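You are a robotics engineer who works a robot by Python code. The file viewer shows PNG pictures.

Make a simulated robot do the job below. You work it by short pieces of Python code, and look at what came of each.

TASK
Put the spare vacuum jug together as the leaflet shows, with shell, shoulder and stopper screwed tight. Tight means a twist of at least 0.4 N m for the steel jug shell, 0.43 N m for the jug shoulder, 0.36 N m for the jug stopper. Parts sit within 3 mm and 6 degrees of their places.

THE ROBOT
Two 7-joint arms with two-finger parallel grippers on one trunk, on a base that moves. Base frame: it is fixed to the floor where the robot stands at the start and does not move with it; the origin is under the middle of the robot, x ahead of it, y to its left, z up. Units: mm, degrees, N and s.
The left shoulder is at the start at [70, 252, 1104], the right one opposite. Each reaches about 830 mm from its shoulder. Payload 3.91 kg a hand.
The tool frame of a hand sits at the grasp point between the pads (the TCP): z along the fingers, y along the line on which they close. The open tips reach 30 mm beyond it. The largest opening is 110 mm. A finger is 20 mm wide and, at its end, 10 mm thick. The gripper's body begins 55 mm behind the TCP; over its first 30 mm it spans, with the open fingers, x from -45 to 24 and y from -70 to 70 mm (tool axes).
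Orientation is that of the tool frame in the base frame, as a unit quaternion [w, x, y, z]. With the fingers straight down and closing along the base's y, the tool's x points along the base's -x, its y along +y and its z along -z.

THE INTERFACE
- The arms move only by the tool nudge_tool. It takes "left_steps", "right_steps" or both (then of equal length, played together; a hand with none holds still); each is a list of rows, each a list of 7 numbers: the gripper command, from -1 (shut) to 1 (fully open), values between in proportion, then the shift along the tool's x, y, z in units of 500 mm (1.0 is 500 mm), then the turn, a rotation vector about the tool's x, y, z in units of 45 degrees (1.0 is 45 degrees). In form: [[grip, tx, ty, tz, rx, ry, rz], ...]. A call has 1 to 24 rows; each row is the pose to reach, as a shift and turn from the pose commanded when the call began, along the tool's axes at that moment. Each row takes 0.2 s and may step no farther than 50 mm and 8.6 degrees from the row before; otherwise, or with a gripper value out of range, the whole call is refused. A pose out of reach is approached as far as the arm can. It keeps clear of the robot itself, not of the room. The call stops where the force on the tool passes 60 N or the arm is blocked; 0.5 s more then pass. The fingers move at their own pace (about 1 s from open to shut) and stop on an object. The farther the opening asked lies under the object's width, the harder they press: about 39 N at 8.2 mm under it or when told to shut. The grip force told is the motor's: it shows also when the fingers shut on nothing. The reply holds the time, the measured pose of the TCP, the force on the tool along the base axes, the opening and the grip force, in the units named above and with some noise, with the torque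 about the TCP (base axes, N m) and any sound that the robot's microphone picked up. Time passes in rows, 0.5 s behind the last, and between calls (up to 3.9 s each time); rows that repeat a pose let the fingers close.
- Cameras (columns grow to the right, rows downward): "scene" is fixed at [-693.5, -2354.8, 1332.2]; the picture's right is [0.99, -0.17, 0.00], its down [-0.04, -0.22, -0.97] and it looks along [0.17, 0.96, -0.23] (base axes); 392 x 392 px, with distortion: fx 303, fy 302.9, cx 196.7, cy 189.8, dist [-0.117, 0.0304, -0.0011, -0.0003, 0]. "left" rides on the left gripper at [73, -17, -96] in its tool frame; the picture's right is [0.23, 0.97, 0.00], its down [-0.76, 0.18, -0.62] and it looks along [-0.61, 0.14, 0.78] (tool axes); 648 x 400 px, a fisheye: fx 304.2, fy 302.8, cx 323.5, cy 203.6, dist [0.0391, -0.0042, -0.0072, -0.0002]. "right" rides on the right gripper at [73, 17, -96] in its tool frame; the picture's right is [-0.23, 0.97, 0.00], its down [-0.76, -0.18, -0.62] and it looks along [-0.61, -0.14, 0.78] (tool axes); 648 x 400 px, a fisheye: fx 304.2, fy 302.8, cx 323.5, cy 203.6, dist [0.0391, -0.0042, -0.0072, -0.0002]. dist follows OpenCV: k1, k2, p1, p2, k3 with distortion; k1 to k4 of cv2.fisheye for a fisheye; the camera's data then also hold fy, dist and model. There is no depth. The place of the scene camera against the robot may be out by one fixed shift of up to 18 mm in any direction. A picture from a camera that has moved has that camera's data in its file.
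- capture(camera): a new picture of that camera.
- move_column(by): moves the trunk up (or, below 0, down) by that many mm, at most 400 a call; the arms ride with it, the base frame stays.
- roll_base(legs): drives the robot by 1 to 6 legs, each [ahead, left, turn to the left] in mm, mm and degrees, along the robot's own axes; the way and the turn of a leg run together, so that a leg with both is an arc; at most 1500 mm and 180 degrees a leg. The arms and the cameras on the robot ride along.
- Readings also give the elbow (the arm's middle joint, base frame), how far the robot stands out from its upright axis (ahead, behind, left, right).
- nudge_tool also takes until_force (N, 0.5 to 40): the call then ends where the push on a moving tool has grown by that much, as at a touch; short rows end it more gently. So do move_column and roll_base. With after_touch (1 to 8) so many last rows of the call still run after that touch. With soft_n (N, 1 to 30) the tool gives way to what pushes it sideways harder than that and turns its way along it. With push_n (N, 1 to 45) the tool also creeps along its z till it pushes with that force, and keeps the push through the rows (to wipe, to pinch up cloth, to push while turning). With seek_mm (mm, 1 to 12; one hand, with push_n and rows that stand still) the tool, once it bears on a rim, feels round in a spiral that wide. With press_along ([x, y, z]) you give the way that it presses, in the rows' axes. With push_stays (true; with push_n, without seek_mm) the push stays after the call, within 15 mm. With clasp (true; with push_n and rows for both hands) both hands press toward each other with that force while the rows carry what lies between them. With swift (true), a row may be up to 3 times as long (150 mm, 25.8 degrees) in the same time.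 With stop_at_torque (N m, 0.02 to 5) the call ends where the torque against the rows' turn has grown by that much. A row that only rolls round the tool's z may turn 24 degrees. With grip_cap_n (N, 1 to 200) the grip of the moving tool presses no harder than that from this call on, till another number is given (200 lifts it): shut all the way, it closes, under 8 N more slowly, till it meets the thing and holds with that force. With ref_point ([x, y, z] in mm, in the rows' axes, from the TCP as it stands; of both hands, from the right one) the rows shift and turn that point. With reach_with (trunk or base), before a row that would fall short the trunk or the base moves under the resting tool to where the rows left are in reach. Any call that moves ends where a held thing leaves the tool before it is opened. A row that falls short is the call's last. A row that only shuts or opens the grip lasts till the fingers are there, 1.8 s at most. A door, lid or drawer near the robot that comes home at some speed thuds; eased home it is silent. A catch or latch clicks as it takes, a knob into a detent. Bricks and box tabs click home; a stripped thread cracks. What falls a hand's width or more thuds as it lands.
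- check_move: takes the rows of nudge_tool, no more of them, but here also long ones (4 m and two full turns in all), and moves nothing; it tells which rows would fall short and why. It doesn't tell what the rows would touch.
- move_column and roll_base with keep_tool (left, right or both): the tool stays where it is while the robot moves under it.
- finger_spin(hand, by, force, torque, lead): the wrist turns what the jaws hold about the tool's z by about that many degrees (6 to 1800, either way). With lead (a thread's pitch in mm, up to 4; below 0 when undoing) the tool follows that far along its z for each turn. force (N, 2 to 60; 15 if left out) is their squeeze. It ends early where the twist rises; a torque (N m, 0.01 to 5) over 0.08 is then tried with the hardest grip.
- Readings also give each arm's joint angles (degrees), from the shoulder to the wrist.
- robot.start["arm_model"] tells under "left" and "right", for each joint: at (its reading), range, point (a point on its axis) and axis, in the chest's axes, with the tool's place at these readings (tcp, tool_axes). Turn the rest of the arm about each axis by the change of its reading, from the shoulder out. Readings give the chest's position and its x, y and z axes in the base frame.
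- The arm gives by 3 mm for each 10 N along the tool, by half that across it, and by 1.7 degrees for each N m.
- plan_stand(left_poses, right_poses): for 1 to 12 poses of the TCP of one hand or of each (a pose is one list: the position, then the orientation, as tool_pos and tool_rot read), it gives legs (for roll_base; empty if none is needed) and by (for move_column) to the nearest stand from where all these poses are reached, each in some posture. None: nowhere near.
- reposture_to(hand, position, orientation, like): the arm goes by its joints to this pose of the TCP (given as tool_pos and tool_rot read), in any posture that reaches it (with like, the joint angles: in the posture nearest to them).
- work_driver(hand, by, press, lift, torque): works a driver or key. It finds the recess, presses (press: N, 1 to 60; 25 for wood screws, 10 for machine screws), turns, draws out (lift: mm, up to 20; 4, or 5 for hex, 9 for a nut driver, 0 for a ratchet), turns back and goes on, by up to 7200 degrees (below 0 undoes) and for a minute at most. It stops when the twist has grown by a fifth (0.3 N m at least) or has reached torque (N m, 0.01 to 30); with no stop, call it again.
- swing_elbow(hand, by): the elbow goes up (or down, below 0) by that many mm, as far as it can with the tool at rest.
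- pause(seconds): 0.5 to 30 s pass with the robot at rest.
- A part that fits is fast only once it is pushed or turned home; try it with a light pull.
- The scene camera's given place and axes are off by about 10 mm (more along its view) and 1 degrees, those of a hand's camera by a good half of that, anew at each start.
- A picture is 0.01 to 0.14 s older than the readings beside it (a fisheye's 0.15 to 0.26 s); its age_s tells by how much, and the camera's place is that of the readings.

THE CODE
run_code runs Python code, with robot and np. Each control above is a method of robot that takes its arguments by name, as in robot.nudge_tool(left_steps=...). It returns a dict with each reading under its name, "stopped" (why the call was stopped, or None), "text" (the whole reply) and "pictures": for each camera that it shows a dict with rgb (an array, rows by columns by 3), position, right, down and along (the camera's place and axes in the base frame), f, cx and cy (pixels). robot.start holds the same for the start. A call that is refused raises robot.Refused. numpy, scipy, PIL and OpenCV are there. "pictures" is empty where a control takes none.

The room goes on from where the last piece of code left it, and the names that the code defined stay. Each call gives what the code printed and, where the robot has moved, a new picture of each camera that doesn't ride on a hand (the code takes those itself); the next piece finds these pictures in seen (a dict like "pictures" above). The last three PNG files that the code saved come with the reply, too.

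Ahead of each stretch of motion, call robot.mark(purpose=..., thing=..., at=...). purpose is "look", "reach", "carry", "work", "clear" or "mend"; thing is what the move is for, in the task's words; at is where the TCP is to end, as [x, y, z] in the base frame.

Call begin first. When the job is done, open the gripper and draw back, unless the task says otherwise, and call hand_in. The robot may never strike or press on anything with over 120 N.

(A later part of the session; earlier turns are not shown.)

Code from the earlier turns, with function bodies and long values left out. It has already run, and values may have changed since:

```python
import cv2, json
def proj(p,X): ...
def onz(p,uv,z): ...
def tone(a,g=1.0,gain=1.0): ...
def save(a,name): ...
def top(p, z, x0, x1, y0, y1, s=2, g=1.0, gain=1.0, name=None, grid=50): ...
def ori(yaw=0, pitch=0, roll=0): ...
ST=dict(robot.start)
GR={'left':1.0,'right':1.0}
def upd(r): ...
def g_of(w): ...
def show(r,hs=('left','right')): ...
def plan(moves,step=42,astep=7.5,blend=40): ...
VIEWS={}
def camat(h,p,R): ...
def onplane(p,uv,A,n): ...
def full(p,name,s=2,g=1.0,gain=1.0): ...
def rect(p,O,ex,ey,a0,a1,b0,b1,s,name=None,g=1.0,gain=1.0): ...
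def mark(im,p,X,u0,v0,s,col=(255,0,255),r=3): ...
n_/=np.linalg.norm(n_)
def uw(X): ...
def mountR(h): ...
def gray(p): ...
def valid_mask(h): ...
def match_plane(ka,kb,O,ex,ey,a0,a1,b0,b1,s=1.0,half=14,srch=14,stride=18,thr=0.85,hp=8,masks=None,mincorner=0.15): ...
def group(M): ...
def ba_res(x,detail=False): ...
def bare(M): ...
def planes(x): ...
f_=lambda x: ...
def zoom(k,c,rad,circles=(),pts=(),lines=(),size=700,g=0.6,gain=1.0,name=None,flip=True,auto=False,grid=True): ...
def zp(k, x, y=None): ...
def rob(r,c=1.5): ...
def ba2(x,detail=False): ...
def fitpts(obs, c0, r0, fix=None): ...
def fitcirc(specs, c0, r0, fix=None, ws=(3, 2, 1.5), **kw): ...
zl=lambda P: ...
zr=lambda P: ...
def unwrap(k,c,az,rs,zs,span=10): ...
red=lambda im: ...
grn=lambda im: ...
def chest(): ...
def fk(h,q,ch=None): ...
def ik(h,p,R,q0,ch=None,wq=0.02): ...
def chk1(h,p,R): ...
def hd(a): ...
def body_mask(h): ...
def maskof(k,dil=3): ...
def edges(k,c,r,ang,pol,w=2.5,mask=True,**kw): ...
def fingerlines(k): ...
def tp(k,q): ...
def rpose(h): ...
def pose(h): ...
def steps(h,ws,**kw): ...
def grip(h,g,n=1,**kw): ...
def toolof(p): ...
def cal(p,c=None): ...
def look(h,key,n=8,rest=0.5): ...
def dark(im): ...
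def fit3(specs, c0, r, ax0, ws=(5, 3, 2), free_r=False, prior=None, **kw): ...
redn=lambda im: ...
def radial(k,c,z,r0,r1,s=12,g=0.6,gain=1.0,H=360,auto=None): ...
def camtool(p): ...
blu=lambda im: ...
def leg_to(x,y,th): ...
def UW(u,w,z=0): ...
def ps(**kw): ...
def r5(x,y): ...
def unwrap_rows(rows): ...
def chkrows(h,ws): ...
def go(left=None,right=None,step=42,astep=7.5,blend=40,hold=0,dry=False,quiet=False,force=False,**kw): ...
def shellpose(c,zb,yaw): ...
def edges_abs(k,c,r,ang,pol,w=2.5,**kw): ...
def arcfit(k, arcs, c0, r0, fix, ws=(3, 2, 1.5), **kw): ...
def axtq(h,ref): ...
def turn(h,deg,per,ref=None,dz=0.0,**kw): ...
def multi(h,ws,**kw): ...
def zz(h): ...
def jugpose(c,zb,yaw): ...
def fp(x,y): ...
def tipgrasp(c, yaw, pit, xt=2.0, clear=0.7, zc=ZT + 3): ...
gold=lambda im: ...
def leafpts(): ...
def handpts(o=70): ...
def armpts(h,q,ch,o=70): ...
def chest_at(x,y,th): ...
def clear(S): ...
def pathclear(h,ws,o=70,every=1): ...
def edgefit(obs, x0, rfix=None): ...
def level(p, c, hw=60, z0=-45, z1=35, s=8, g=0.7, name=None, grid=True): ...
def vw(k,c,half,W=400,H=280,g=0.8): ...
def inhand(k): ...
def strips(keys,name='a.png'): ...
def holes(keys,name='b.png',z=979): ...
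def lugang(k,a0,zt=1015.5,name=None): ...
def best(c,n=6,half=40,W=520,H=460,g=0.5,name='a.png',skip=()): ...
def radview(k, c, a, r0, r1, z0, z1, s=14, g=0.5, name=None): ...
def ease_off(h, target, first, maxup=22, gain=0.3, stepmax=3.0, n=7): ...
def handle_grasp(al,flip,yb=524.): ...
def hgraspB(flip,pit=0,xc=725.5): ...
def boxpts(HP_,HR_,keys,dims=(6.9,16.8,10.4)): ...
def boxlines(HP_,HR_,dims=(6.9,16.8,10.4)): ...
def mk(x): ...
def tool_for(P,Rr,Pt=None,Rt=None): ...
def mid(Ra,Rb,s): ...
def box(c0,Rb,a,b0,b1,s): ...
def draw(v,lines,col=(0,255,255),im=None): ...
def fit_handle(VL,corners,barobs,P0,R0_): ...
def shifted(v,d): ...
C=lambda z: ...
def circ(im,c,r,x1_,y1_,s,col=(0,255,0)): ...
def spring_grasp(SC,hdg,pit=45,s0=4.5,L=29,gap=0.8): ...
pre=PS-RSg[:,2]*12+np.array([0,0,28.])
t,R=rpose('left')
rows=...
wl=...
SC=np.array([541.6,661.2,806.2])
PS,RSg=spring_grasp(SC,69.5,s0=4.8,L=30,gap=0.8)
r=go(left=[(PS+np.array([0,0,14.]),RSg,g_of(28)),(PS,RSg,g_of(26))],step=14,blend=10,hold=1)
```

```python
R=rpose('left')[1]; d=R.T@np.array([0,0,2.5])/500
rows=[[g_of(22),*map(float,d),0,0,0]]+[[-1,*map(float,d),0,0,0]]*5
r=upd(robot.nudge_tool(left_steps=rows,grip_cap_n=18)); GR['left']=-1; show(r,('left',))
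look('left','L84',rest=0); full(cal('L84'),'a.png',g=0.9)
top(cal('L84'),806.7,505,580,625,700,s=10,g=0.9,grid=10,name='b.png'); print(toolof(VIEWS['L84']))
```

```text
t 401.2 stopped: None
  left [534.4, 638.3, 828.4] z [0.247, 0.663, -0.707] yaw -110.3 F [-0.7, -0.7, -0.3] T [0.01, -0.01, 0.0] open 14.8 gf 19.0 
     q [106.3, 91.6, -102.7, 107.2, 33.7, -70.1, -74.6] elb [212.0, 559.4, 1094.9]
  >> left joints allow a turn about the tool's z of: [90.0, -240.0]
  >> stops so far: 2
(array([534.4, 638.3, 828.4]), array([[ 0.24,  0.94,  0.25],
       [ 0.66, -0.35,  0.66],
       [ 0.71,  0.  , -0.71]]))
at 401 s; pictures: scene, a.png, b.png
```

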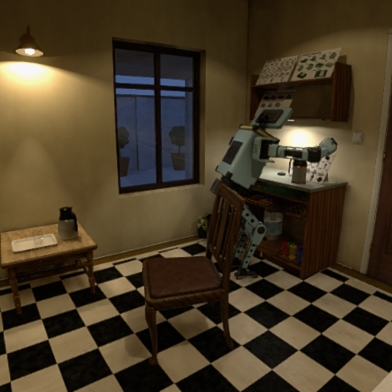

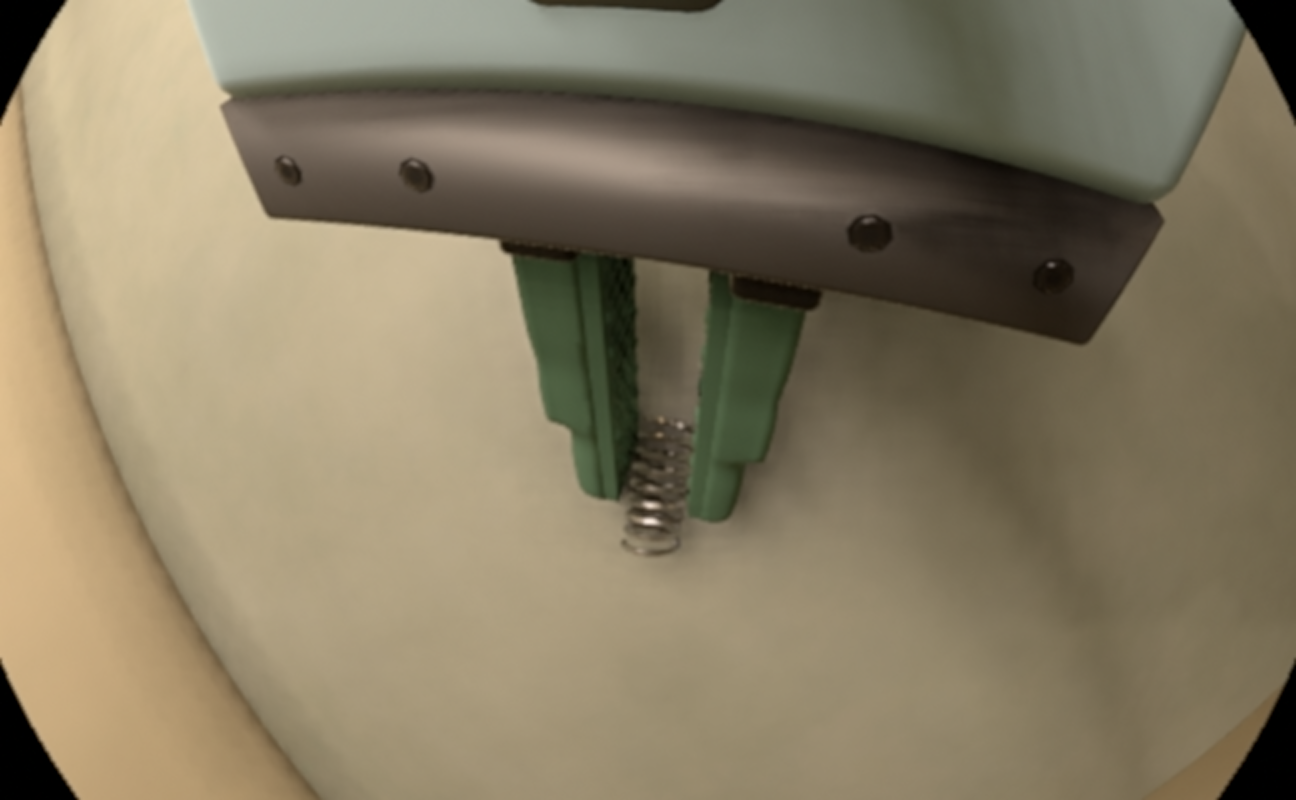

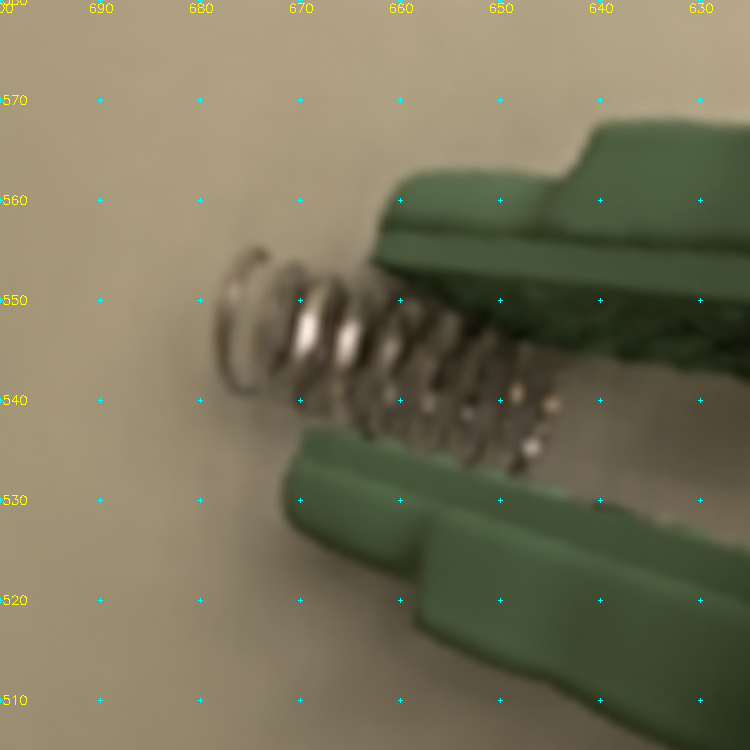

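```python
t,R=toolof(VIEWS['L84'])
SEND=R.T@(np.array([548,675.3,806.9])-t); SAX=R.T@hd(69.7); print(SEND,SAX)
tt,Rt=toolof(VIEWS['L81']); 
x=fitcirc([('L81',(100,260),-1)],(608.5,-51,1043),28.35,fix={'z':1043}); x=fitcirc([('L81',(0,360),1)],(608.5,-51,1043),8.7,fix={'z':1043})
HOLE=np.array([608.3,-50.8,1043.])
for yw in (-30,-10,5,13):
    Rp=ori(yw,45); pj=HOLE+np.array([0,0,10.])-Rp@SEND
    wl=[(t+np.array([0,0,45.]),RSg,-1),(np.array([545,480,1000.]),ori(275,-22),-1),(np.array([570,200,1120.]),ori(360+yw-25,22),-1),(pj+np.array([0,20,18.]),Rp,-1),(pj,Rp,-1)]
    print(yw,pj,Rp@SAX); r=go(left=wl,dry=True)
    if yw in(-10,13): pathclear('left',wl,every=3)
```

```text
[12.67 -0.12 43.08] [0.71 0.   0.71]
circle [ 607.96  -53.02 1043.     28.74] res 0.1 n [54]
circle [ 607.38  -53.23 1043.      8.98] res 0.21 n [103]
-30 [ 589.74  -39.94 1092.42] [ 0. -0. -1.]
21 rows: every row is in reach
-10 [ 587.14  -46.95 1092.42] [ 0. -0. -1.]
23 rows: every row is in reach
[534. 638. 849.] [312. 259.  23. 386.] [ 108.   93. -101.  109.   35.  -72.  -77.] 0.0
[539. 563. 934.] [265. 262. 106. 386.] [117.  89. -91. 115.  56. -96. -74.] 0.0
[ 546.  468. 1004.] [210. 270. 174. 386.] [ 125.   79.  -83.  114.   79. -114.  -53.] 0.0
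[ 554.  376. 1044.] [184. 289. 215. 322.] [ 128.   72.  -77.  116.   95. -111.  -24.] 0.0
[ 562.  284. 1084.] [189. 308. 254. 261.] [ 132.   65.  -73.  119.  104. -103.    6.] 0.0
[ 571.  188. 1117.] [211. 339. 270. 191.] [135.  56. -71. 123. 101. -92.  36.] 0.0
[ 580.   68. 1114.] [226. 372. 273. 101.] [137.  36. -76. 126.  83. -90.  70.] 0.0
[ 587.  -37. 1102.] [235. 368. 275.  76.] [139.  15. -83. 120.  67. -94.  93.] 0.0
[ 587.  -47. 1092.] [233. 368. 267.  66.] [138.  13. -84. 119.  66. -94.  94.] 0.0
5 [ 586.87  -52.55 1092.42] [ 0.  0. -1.]
24 rows: every row is in reach
13 [ 587.32  -55.52 1092.42] [ 0.  0. -1.]
25 rows: every row is in reach
[534. 638. 849.] [312. 259.  24. 386.] [ 108.   93. -101.  109.   35.  -72.  -77.] 0.0
[540. 560. 936.] [263. 262. 108. 386.] [118.  89. -90. 115.  57. -97. -74.] 0.0
[ 546.  465. 1005.] [209. 271. 176. 386.] [ 125.   79.  -83.  114.   80. -114.  -51.] 0.0
[ 553.  392. 1038.] [190. 284. 208. 327.] [ 128.   73.  -79.  116.   92. -113.  -21.] 0.0
[ 560.  318. 1070.] [192. 301. 240. 268.] [ 131.   67.  -75.  120.   99. -107.   10.] 0.0
[ 566.  242. 1102.] [197. 329. 269. 233.] [ 135.   59.  -73.  123.  100. -101.   41.] 0.0
[ 574.  146. 1118.] [216. 374. 273. 159.] [138.  44. -75. 126.  91. -99.  74.] 0.0
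[ 583.   22. 1113.] [231. 372. 275.  86.] [ 142.   19.  -82.  119.   78. -104.  102.] 0.0
[ 587.  -56. 1092.] [235. 391. 267.  66.] [ 142.    3.  -88.  109.   72. -106.  113.] 0.0
at 401 s; pictures: scene
```

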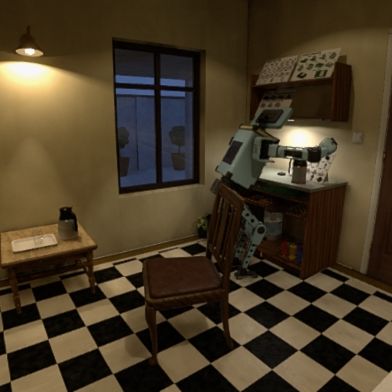

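```python
HOLE=np.array([608.0,-52.0,1043.]); yw=5; RPs=ori(yw,45); pj=HOLE+np.array([0,0,9.])-RPs@SEND
robot.mark(purpose='carry',thing='spring',at=[float(v) for v in pj])
wl=[(t+np.array([0,0,45.]),RSg,-1),(np.array([545,480,1000.]),ori(275,-22),-1),(np.array([570,200,1120.]),ori(360+yw-25,22),-1),(pj+np.array([0,20,18.]),RPs,-1),(pj,RPs,-1)]
r=go(left=wl,step=38)
look('left','L85'); look('right','R77',rest=0)
full(cal('L85'),'a.png',g=0.9)
level(cal('R77'),np.array([608,-51.,1050]),hw=50,z0=-20,z1=50,s=12,g=0.7,name='c.png')
level(cal('L85'),np.array([608,-52.,1050]),hw=40,z0=-25,z1=45,s=12,g=0.9,name='b.png');
```

```text
t 407.4 stopped: None
  left [586.0, -54.1, 1090.4] z [0.705, 0.058, -0.706] yaw 5.1 F [0.9, -0.3, 0.0] T [0.0, -0.01, 0.01] open 14.2 gf 15.0 
     q [144.1, 6.2, -89.6, 113.2, 71.5, -98.6, 109.0] elb [504.0, 238.2, 1248.1]
  >> left joints allow a turn about the tool's z of: [280.0, -70.0]
  >> stops so far: 2
right = [ 0.98  0.22 -0.  ]
right = [ 0.18 -0.98  0.  ]
at 408 s; pictures: scene, a.png, c.png, b.png
```

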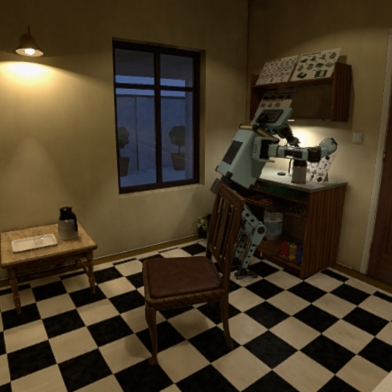

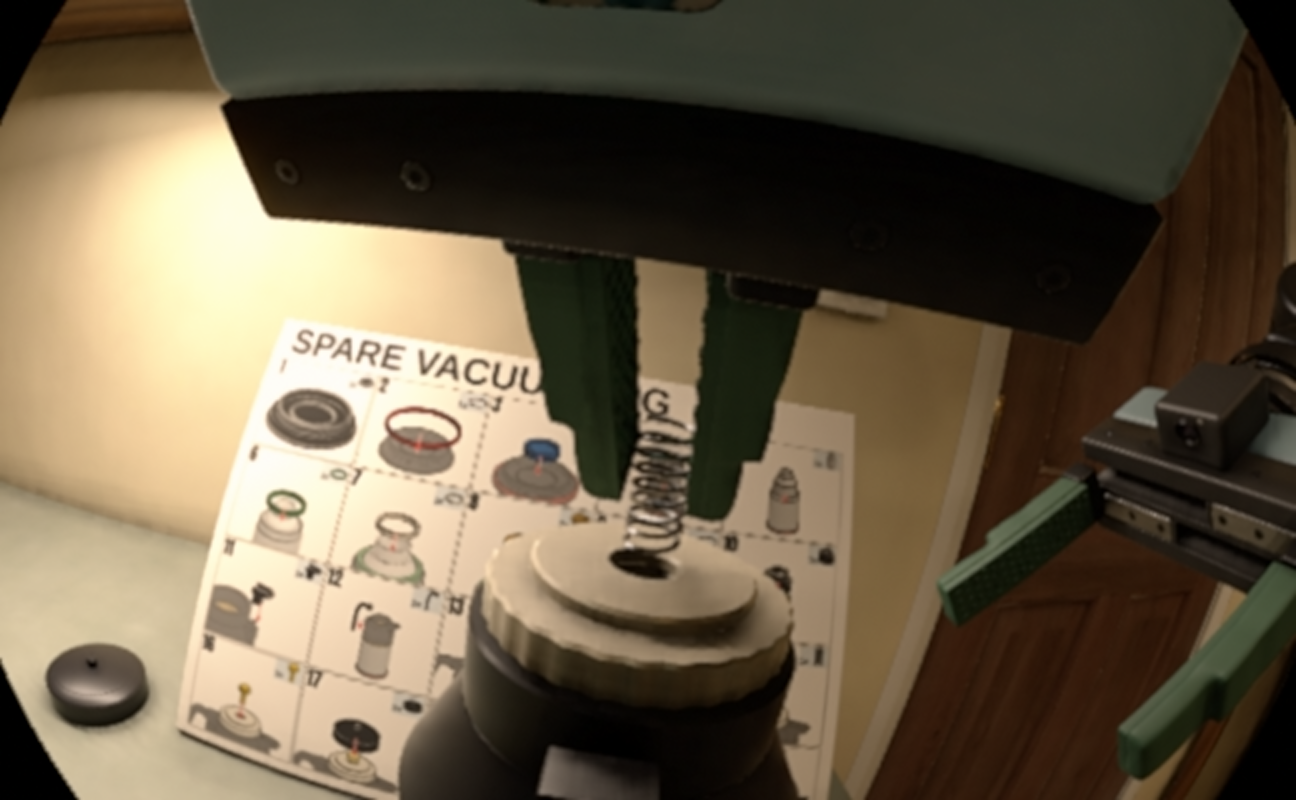

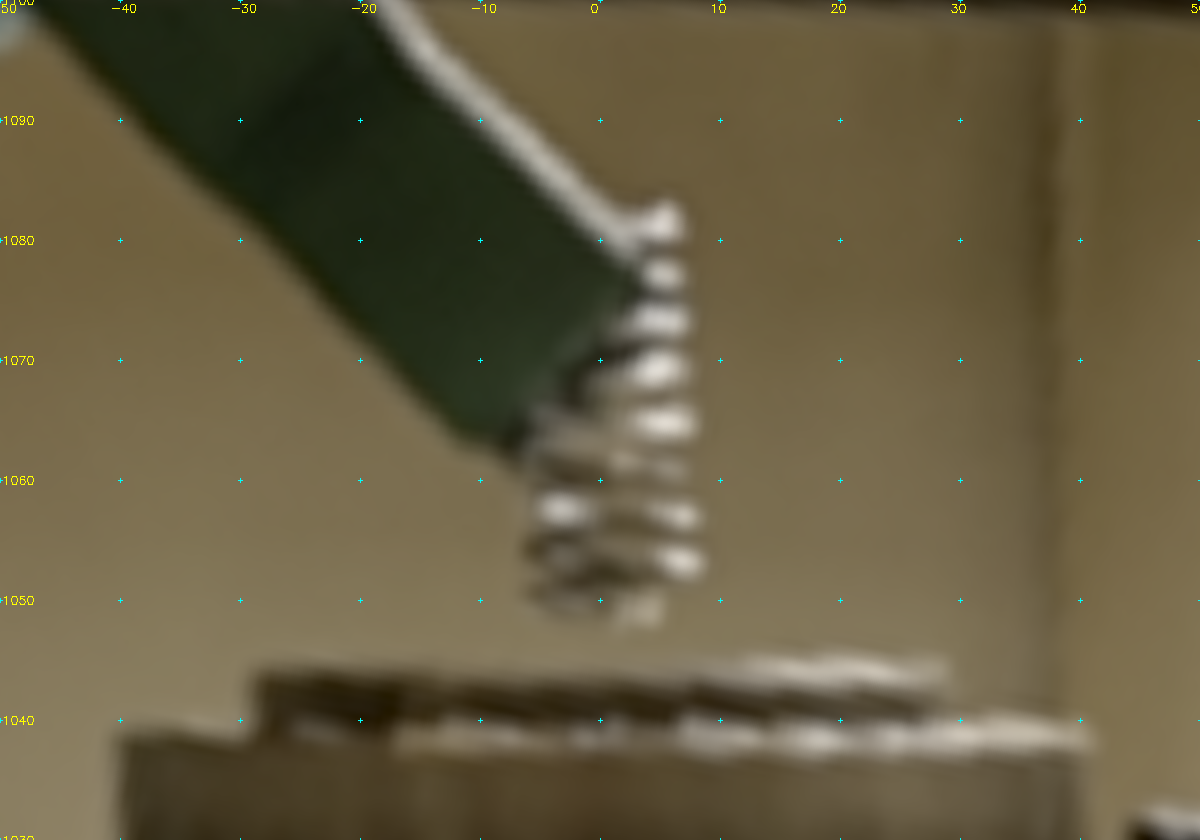

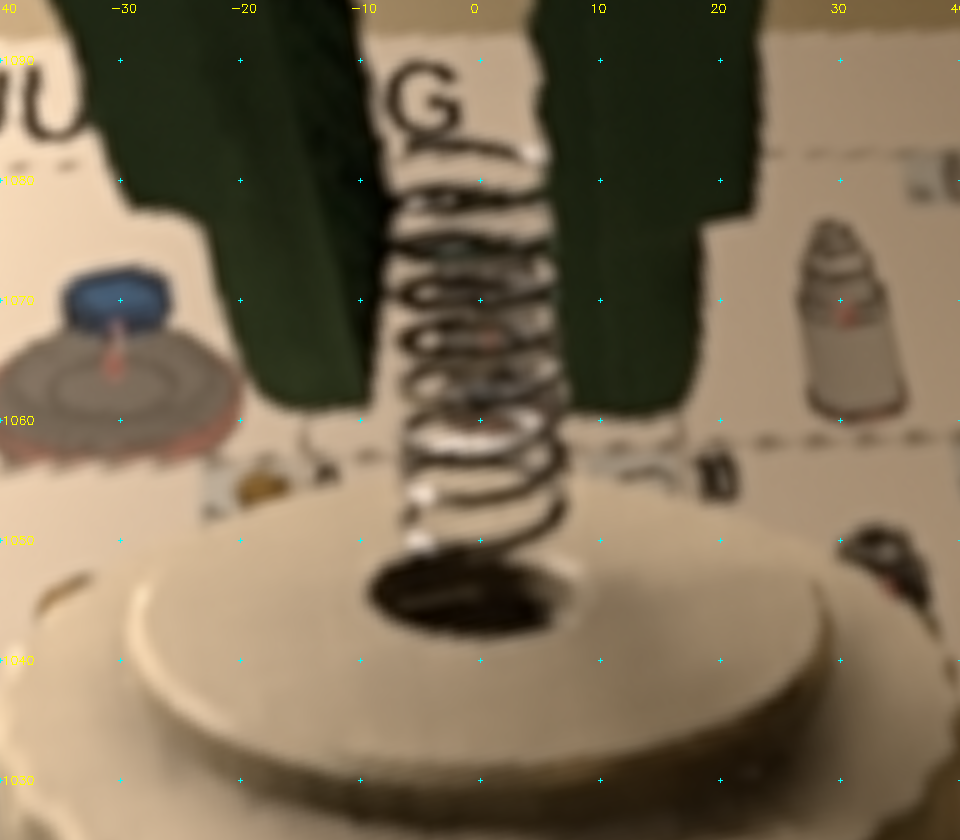

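```python
t,R=rpose('left'); q=t+np.array([-0.9,0.4,0])
robot.mark(purpose='carry',thing='spring',at=[float(v) for v in q+np.array([0,0,-15.])])
r=steps('left',[(q+np.array([0,0,-d]),R) for d in (1,4,7,10,13,15)],until_force=2.5)
look('left','L86'); look('right','R78',rest=0)
level(cal('R78'),np.array([608,-51.,1050]),hw=50,z0=-20,z1=50,s=12,g=0.7,name='c.png')
level(cal('L86'),np.array([608,-52.,1050]),hw=40,z0=-25,z1=45,s=12,g=0.9,name='b.png'); print(ST['left_ft_force'])
```

```text
t 409.5 stopped: None
  left [584.9, -53.9, 1075.3] z [0.705, 0.058, -0.706] yaw 5.1 F [-1.2, -0.2, -0.9] T [-0.01, -0.01, 0.04] open 14.2 gf 15.6 
     q [142.8, 6.1, -90.7, 114.3, 70.0, -98.4, 110.3] elb [503.8, 237.2, 1243.8]
  >> left joints allow a turn about the tool's z of: [280.0, -70.0]
  >> stops so far: 2
right = [ 0.98  0.22 -0.  ]
right = [ 0.18 -0.98  0.  ]
[-0.7, 0.2, -0.7]
at 410 s; pictures: scene, c.png, b.png
```

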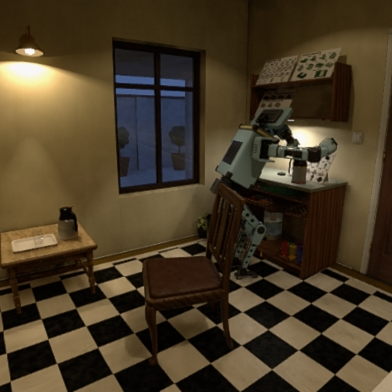

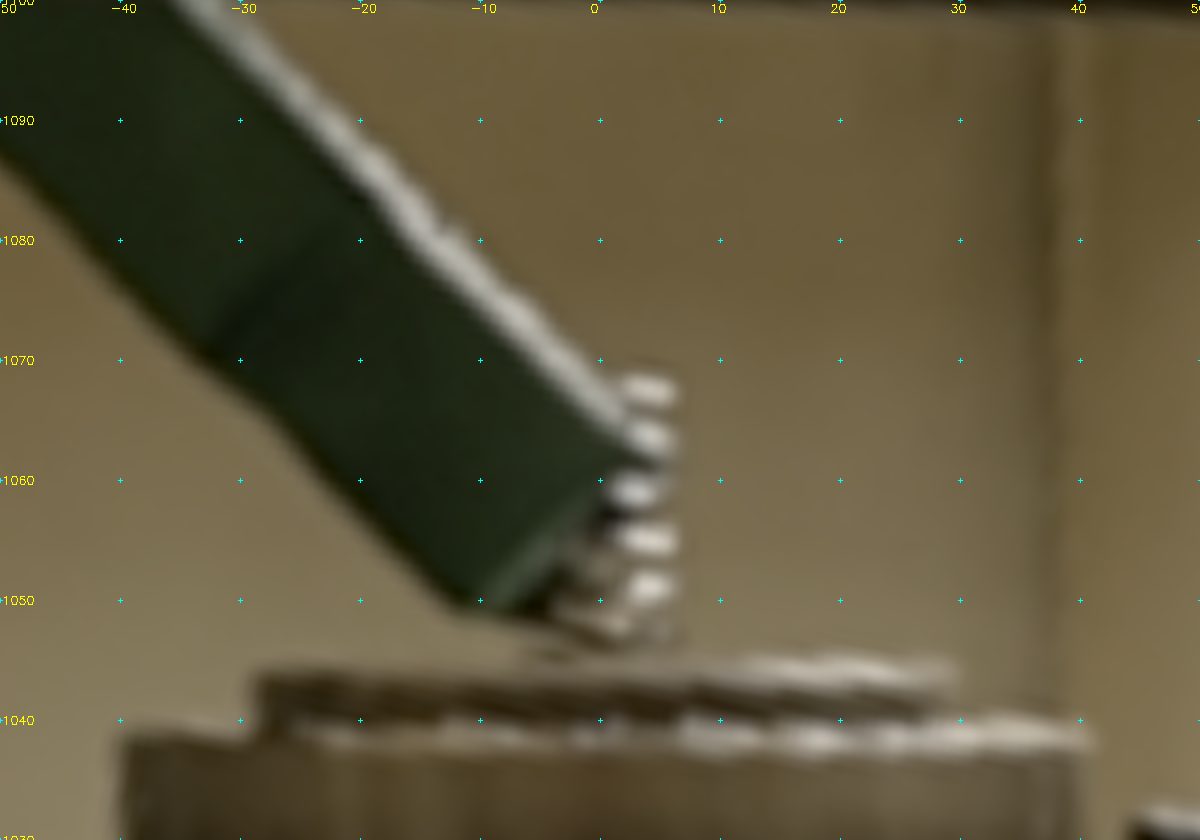

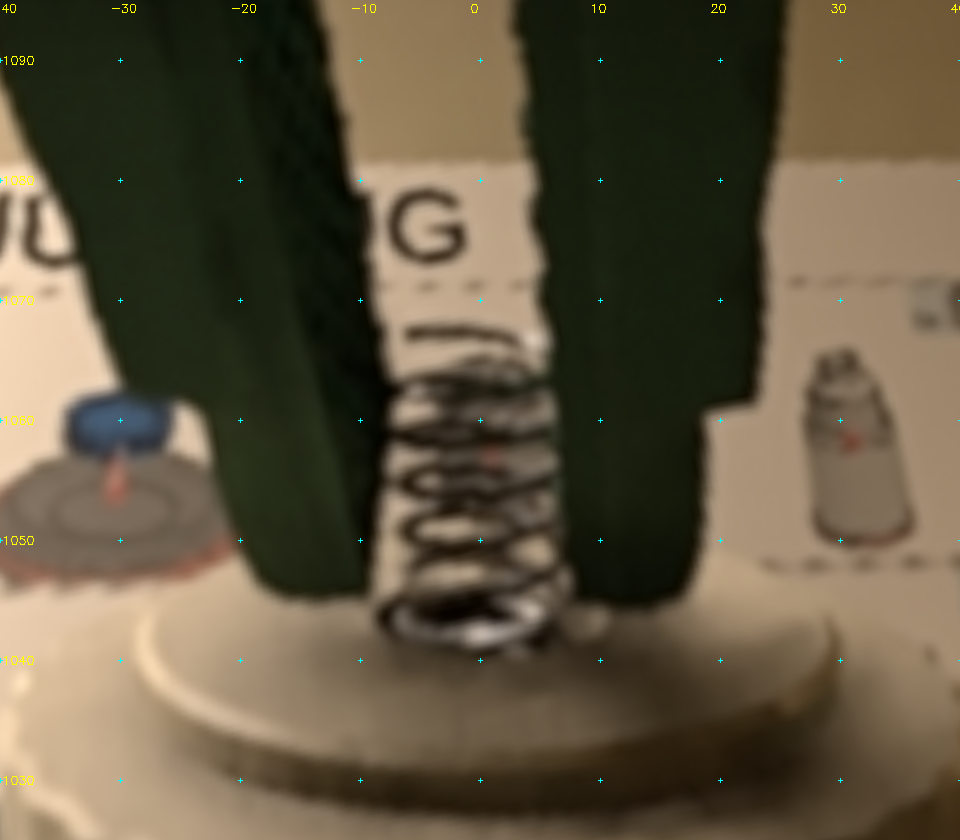

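```python
t,R=rpose('left'); q=t+np.array([0,0,-2.0])
r=steps('left',[(q,R,-1),(q,R,g_of(20)),(q,R,g_of(26)),(q,R,g_of(28))])
look('left','L87'); look('right','R79',rest=0)
level(cal('R79'),np.array([608,-51.,1050]),hw=50,z0=-20,z1=50,s=12,g=0.7,name='c.png')
level(cal('L87'),np.array([608,-52.,1050]),hw=40,z0=-25,z1=45,s=12,g=0.9,name='b.png'); print(ST['left_ft_force'])
```

```text
t 411.7 stopped: None
  left [586.1, -52.9, 1072.9] z [0.705, 0.058, -0.706] yaw 5.1 F [-0.2, 0.3, 0.1] T [-0.01, -0.02, 0.0] open 28.3 gf 0.2 
     q [142.6, 6.0, -90.9, 114.4, 69.8, -98.3, 110.5] elb [507.9, 238.0, 1242.1]
  >> left joints allow a turn about the tool's z of: [280.0, -70.0]
  >> stops so far: 2
right = [ 0.98  0.22 -0.  ]
right = [ 0.18 -0.98  0.  ]
[-0.4, -0.7, 0.2]
at 412 s; pictures: scene, c.png, b.png
```

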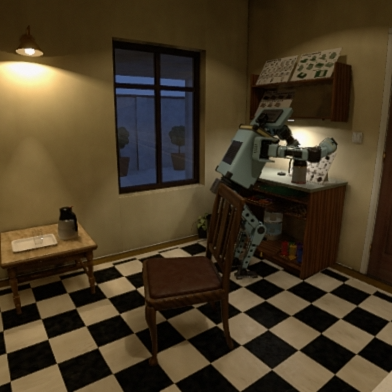

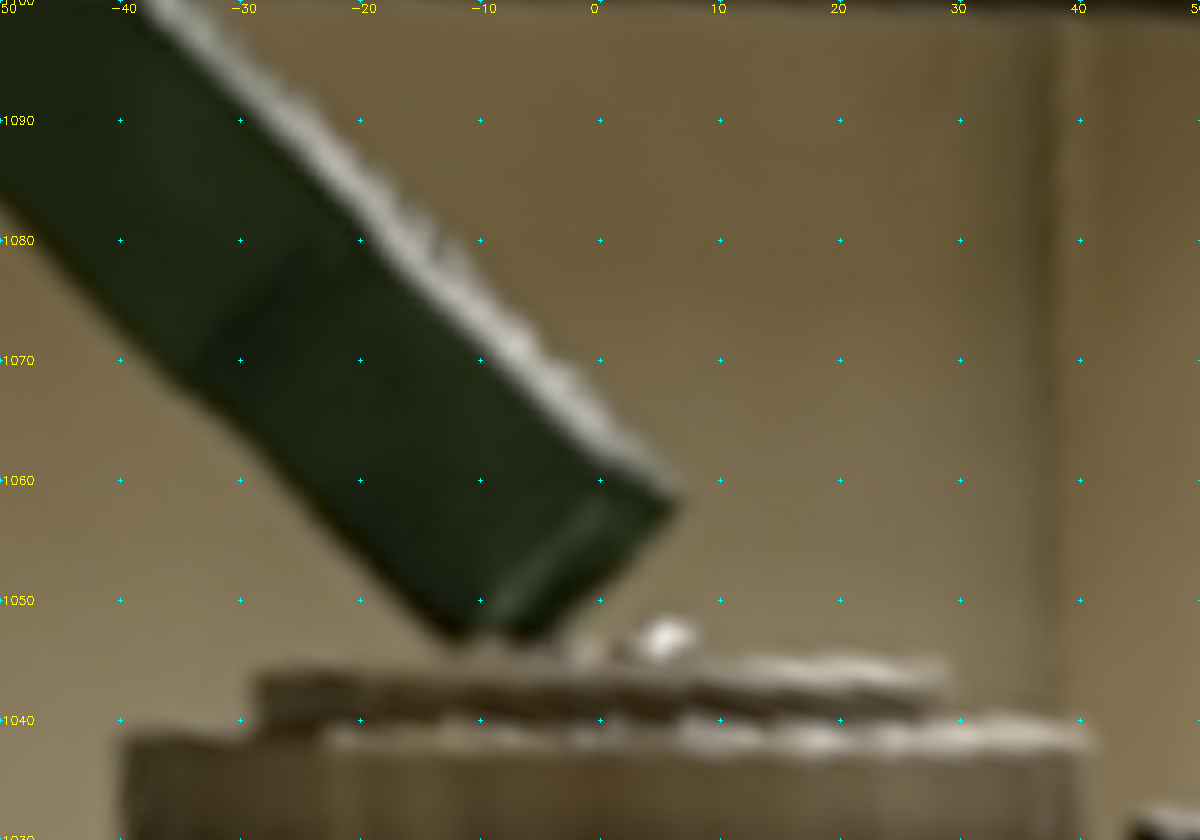

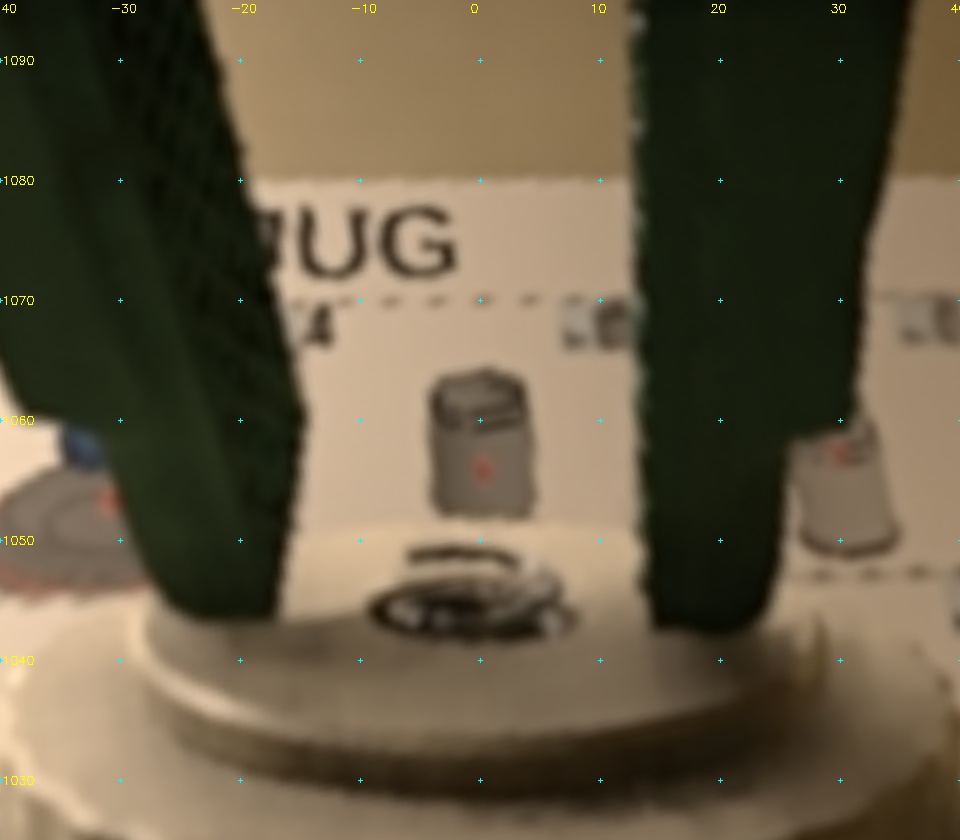

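```python
S=look('scene','S7',n=16,rest=0)
im=S['rgb'][200:290,215:345]; save(tone(cv2.resize(im,None,fx=11,fy=11,interpolation=cv2.INTER_CUBIC),0.55,1.3),'b.png')
PF=np.array([418,275,15.])
L=[]
for k in VIEWS:
    if k[0]=='S': continue
    q=cal(k); uv=proj(q,PF); c=q['position']
    # line of sight under the counter's front edge?
    s=(780-PF[2])/(c[2]-PF[2]); u=(PF+s*(c-PF))@n_
    if 5<uv[0]<643 and 5<uv[1]<395 and u<420: L.append((k,c.round(),uv.round(),round(u)))
for l in L: print(l)
```

```text
('R0', array([ 286.,   88., 1143.]), array([383.,  23.]), 360)
at 412 s; pictures: b.png
```

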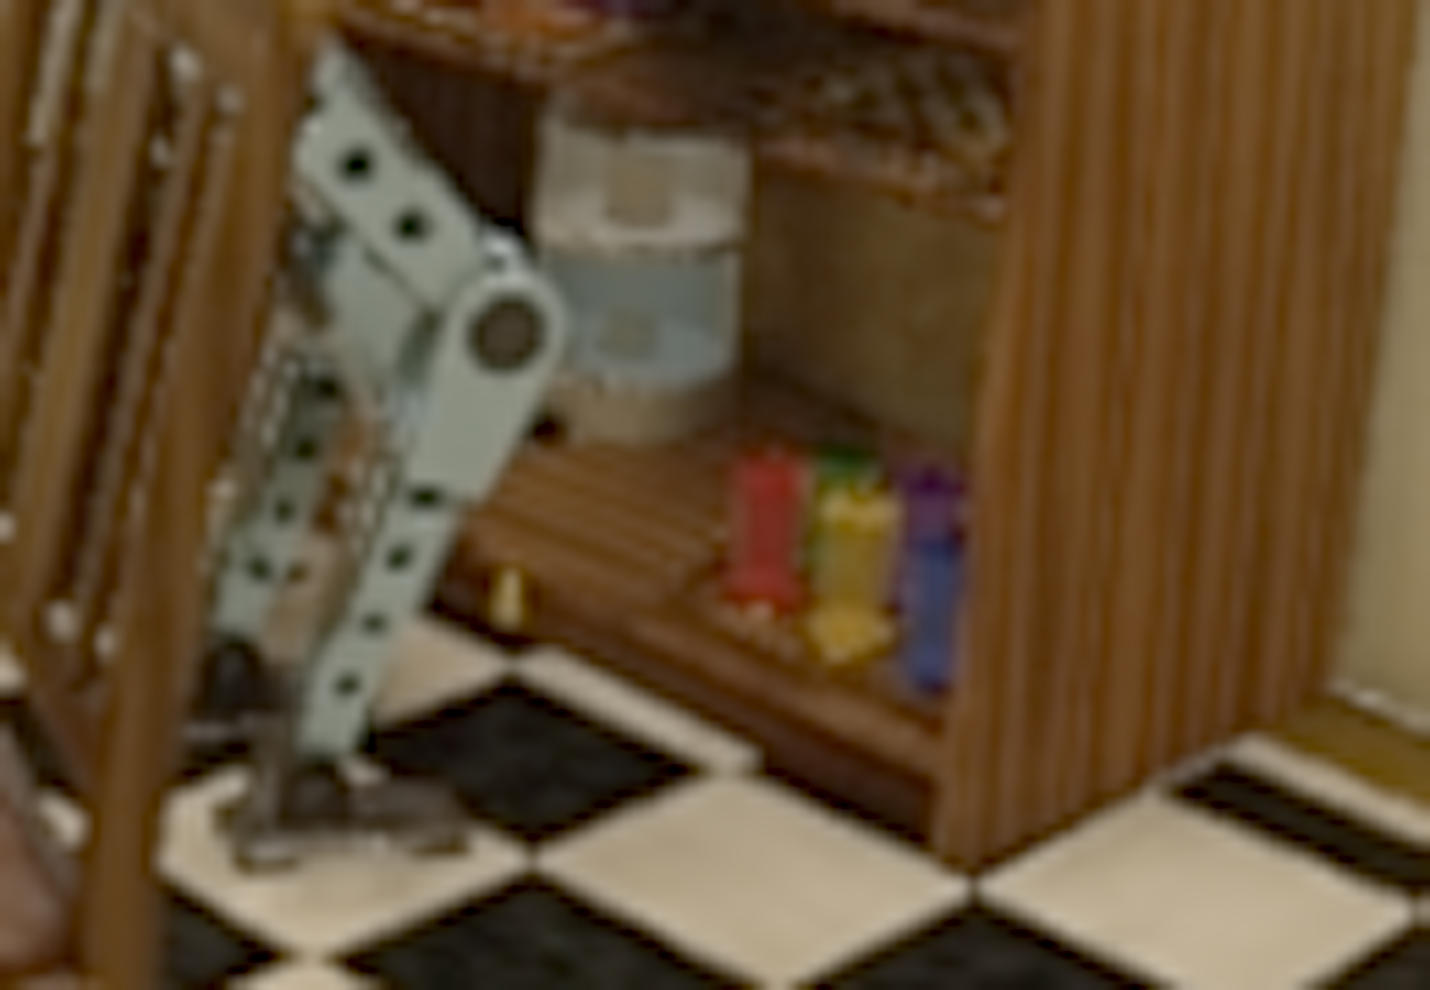

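```python
ims=[]
for k in ('L0','R0','L1','L2'):
    if k in VIEWS:
        q=cal(k); print(k,q['position'].round(),q['along'].round(2)); a=tone(q['rgb'],0.6,1.0)[::-1,::-1].copy(); cv2.putText(a,k,(5,20),0,0.6,(0,255,255),1); ims.append(a)
while len(ims)%2: ims.append(ims[0]*0)
save(np.vstack([np.hstack(ims[i:i+2]) for i in range(0,len(ims),2)]),'a.png')
pts=[]
for k in VIEWS:
    if k[0]!='L' or int(k[1:].rstrip('abc') or 0)>45: continue
    q=cal(k); a=q['rgb'].astype(float); m=(a[...,0]>120)&(a[...,1]>0.72*a[...,0])&(a[...,2]<0.3*a[...,0])
    n,lab,st,cen=cv2.connectedComponentsWithStats(m.astype(np.uint8))
    for i in range(1,n):
        if st[i,4]>40:
            X=onz(q,cen[i],812); pts.append((k,st[i,4],np.round(X)))
for p_ in pts: print(p_)
```

```text
R0 [ 286.   88. 1143.] [ 0.6  -0.14 -0.78]
L1 [241. 615. 968.] [ 0.52  0.34 -0.78]
L2 [242. 611. 926.] [ 0.52  0.34 -0.78]
('L0b', np.int32(150), array([441., 306., 812.]))
('L6', np.int32(101), array([507., 787., 812.]))
('L13', np.int32(105), array([450., 293., 812.]))
('L16', np.int32(342), array([445., 307., 812.]))
('L17', np.int32(377), array([444., 307., 812.]))
('L18', np.int32(381), array([445., 307., 812.]))
('L21', np.int32(344), array([445., 308., 812.]))
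('L22', np.int32(391), array([446., 309., 812.]))
('L23', np.int32(179), array([439., 309., 812.]))
('L24', np.int32(276), array([443., 307., 812.]))
('L26', np.int32(816), array([447., 298., 812.]))
('L27', np.int32(847), array([447., 299., 812.]))
('L28', np.int32(157), array([450., 295., 812.]))
('L29', np.int32(174), array([451., 291., 812.]))
('L30', np.int32(177), array([451., 291., 812.]))
('L36', np.int32(186), array([449., 297., 812.]))
('L37', np.int32(312), array([ 856., -116.,  812.]))
('L37', np.int32(186), array([449., 298., 812.]))
('L38', np.int32(316), array([449., 298., 812.]))
('L39', np.int32(139), array([412., 718., 812.]))
('L40', np.int32(173), array([469., 687., 812.]))
('L41', np.int32(176), array([449., 294., 812.]))
('L41', np.int32(437), array([714., -25., 812.]))
('L41', np.int32(200), array([723., -91., 812.]))
('L41', np.int32(164), array([717., -63., 812.]))
('L41', np.int32(203), array([831., -76., 812.]))
('L42', np.int32(178), array([451., 292., 812.]))
('L42', np.int32(306), array([726., -74., 812.]))
('L42', np.int32(171), array([769.,   3., 812.]))
('L42', np.int32(149), array([846., -45., 812.]))
('L43', np.int32(176), array([450., 292., 812.]))
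('L43', np.int32(50), array([723., -94., 812.]))
('L43', np.int32(269), array([726., -69., 812.]))
('L43', np.int32(286), array([765.,  -0., 812.]))
('L43', np.int32(175), array([845., -51., 812.]))
('L44', np.int32(139), array([448., 297., 812.]))
('L44', np.int32(262), array([437., 313., 812.]))
('L45', np.int32(147), array([448., 297., 812.]))
('L45', np.int32(282), array([437., 313., 812.]))
at 412 s; pictures: a.png
```

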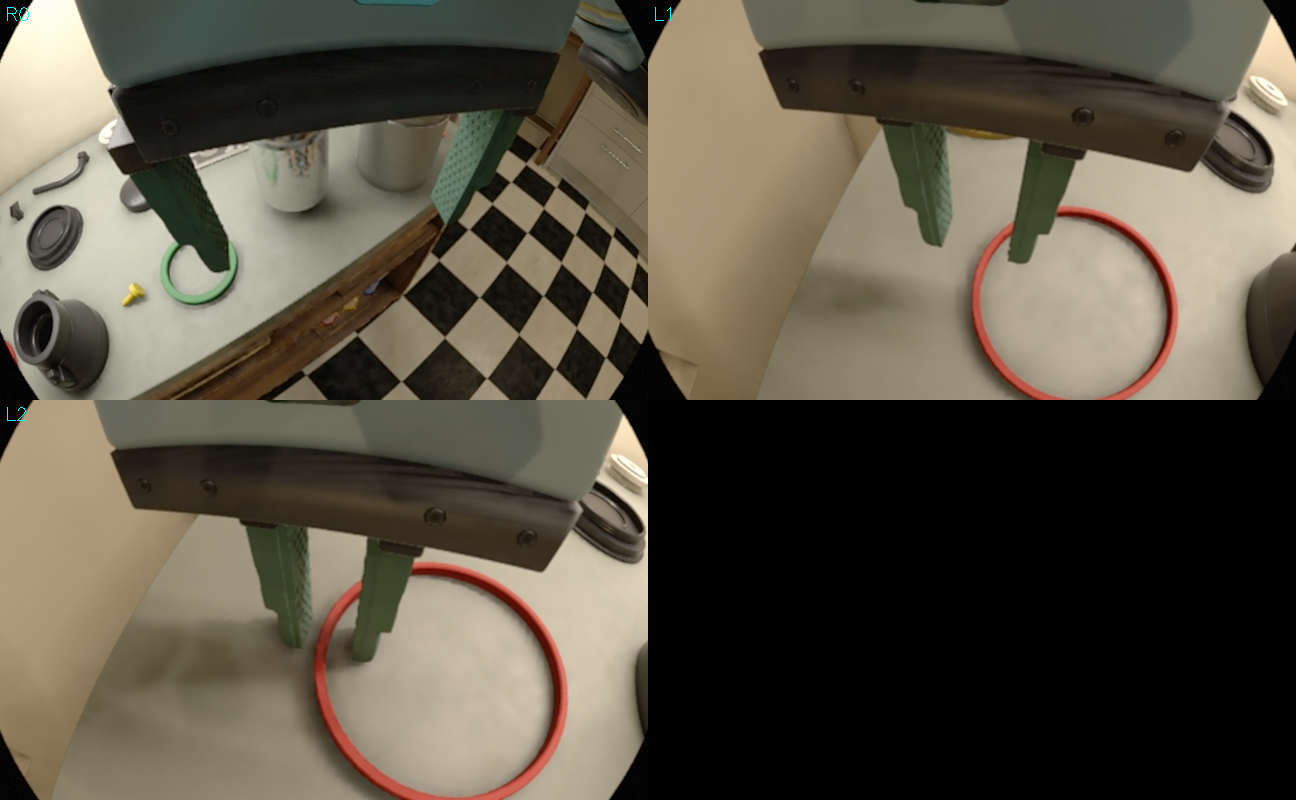

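```python
ims=[top(cal(k),808,410,480,270,340,s=7,g=1.0,grid=10) for k in ('L26','L27','L18','L22','L44','L38')]
for k in ('L26','L27','L18','L22','L44','L38'): print(k,cal(k)['position'].round())
save(np.vstack([np.hstack(ims[i:i+3]) for i in range(0,len(ims),3)]),'b.png')
ims=[vw(k,np.array([445,303,808.]),32,W=490,H=420,g=1.0)['rgb'] for k in ('L26','L27','L18','L22','L44','L38')]
save(np.vstack([np.hstack(ims[i:i+3]) for i in range(0,len(ims),3)]),'a.png')
print([k for k in VIEWS if k.startswith(('L0','R0','S'))])
```

```text
L26 [405. 183. 963.]
L27 [403. 184. 939.]
L18 [ 583.  407. 1073.]
L22 [ 579.  412. 1071.]
L44 [ 321.  367. 1017.]
L38 [ 522.  104. 1101.]
['R0', 'L0b', 'S1', 'S2', 'S3', 'S4', 'S5', 'S6', 'S7']
at 412 s; pictures: b.png, a.png
```

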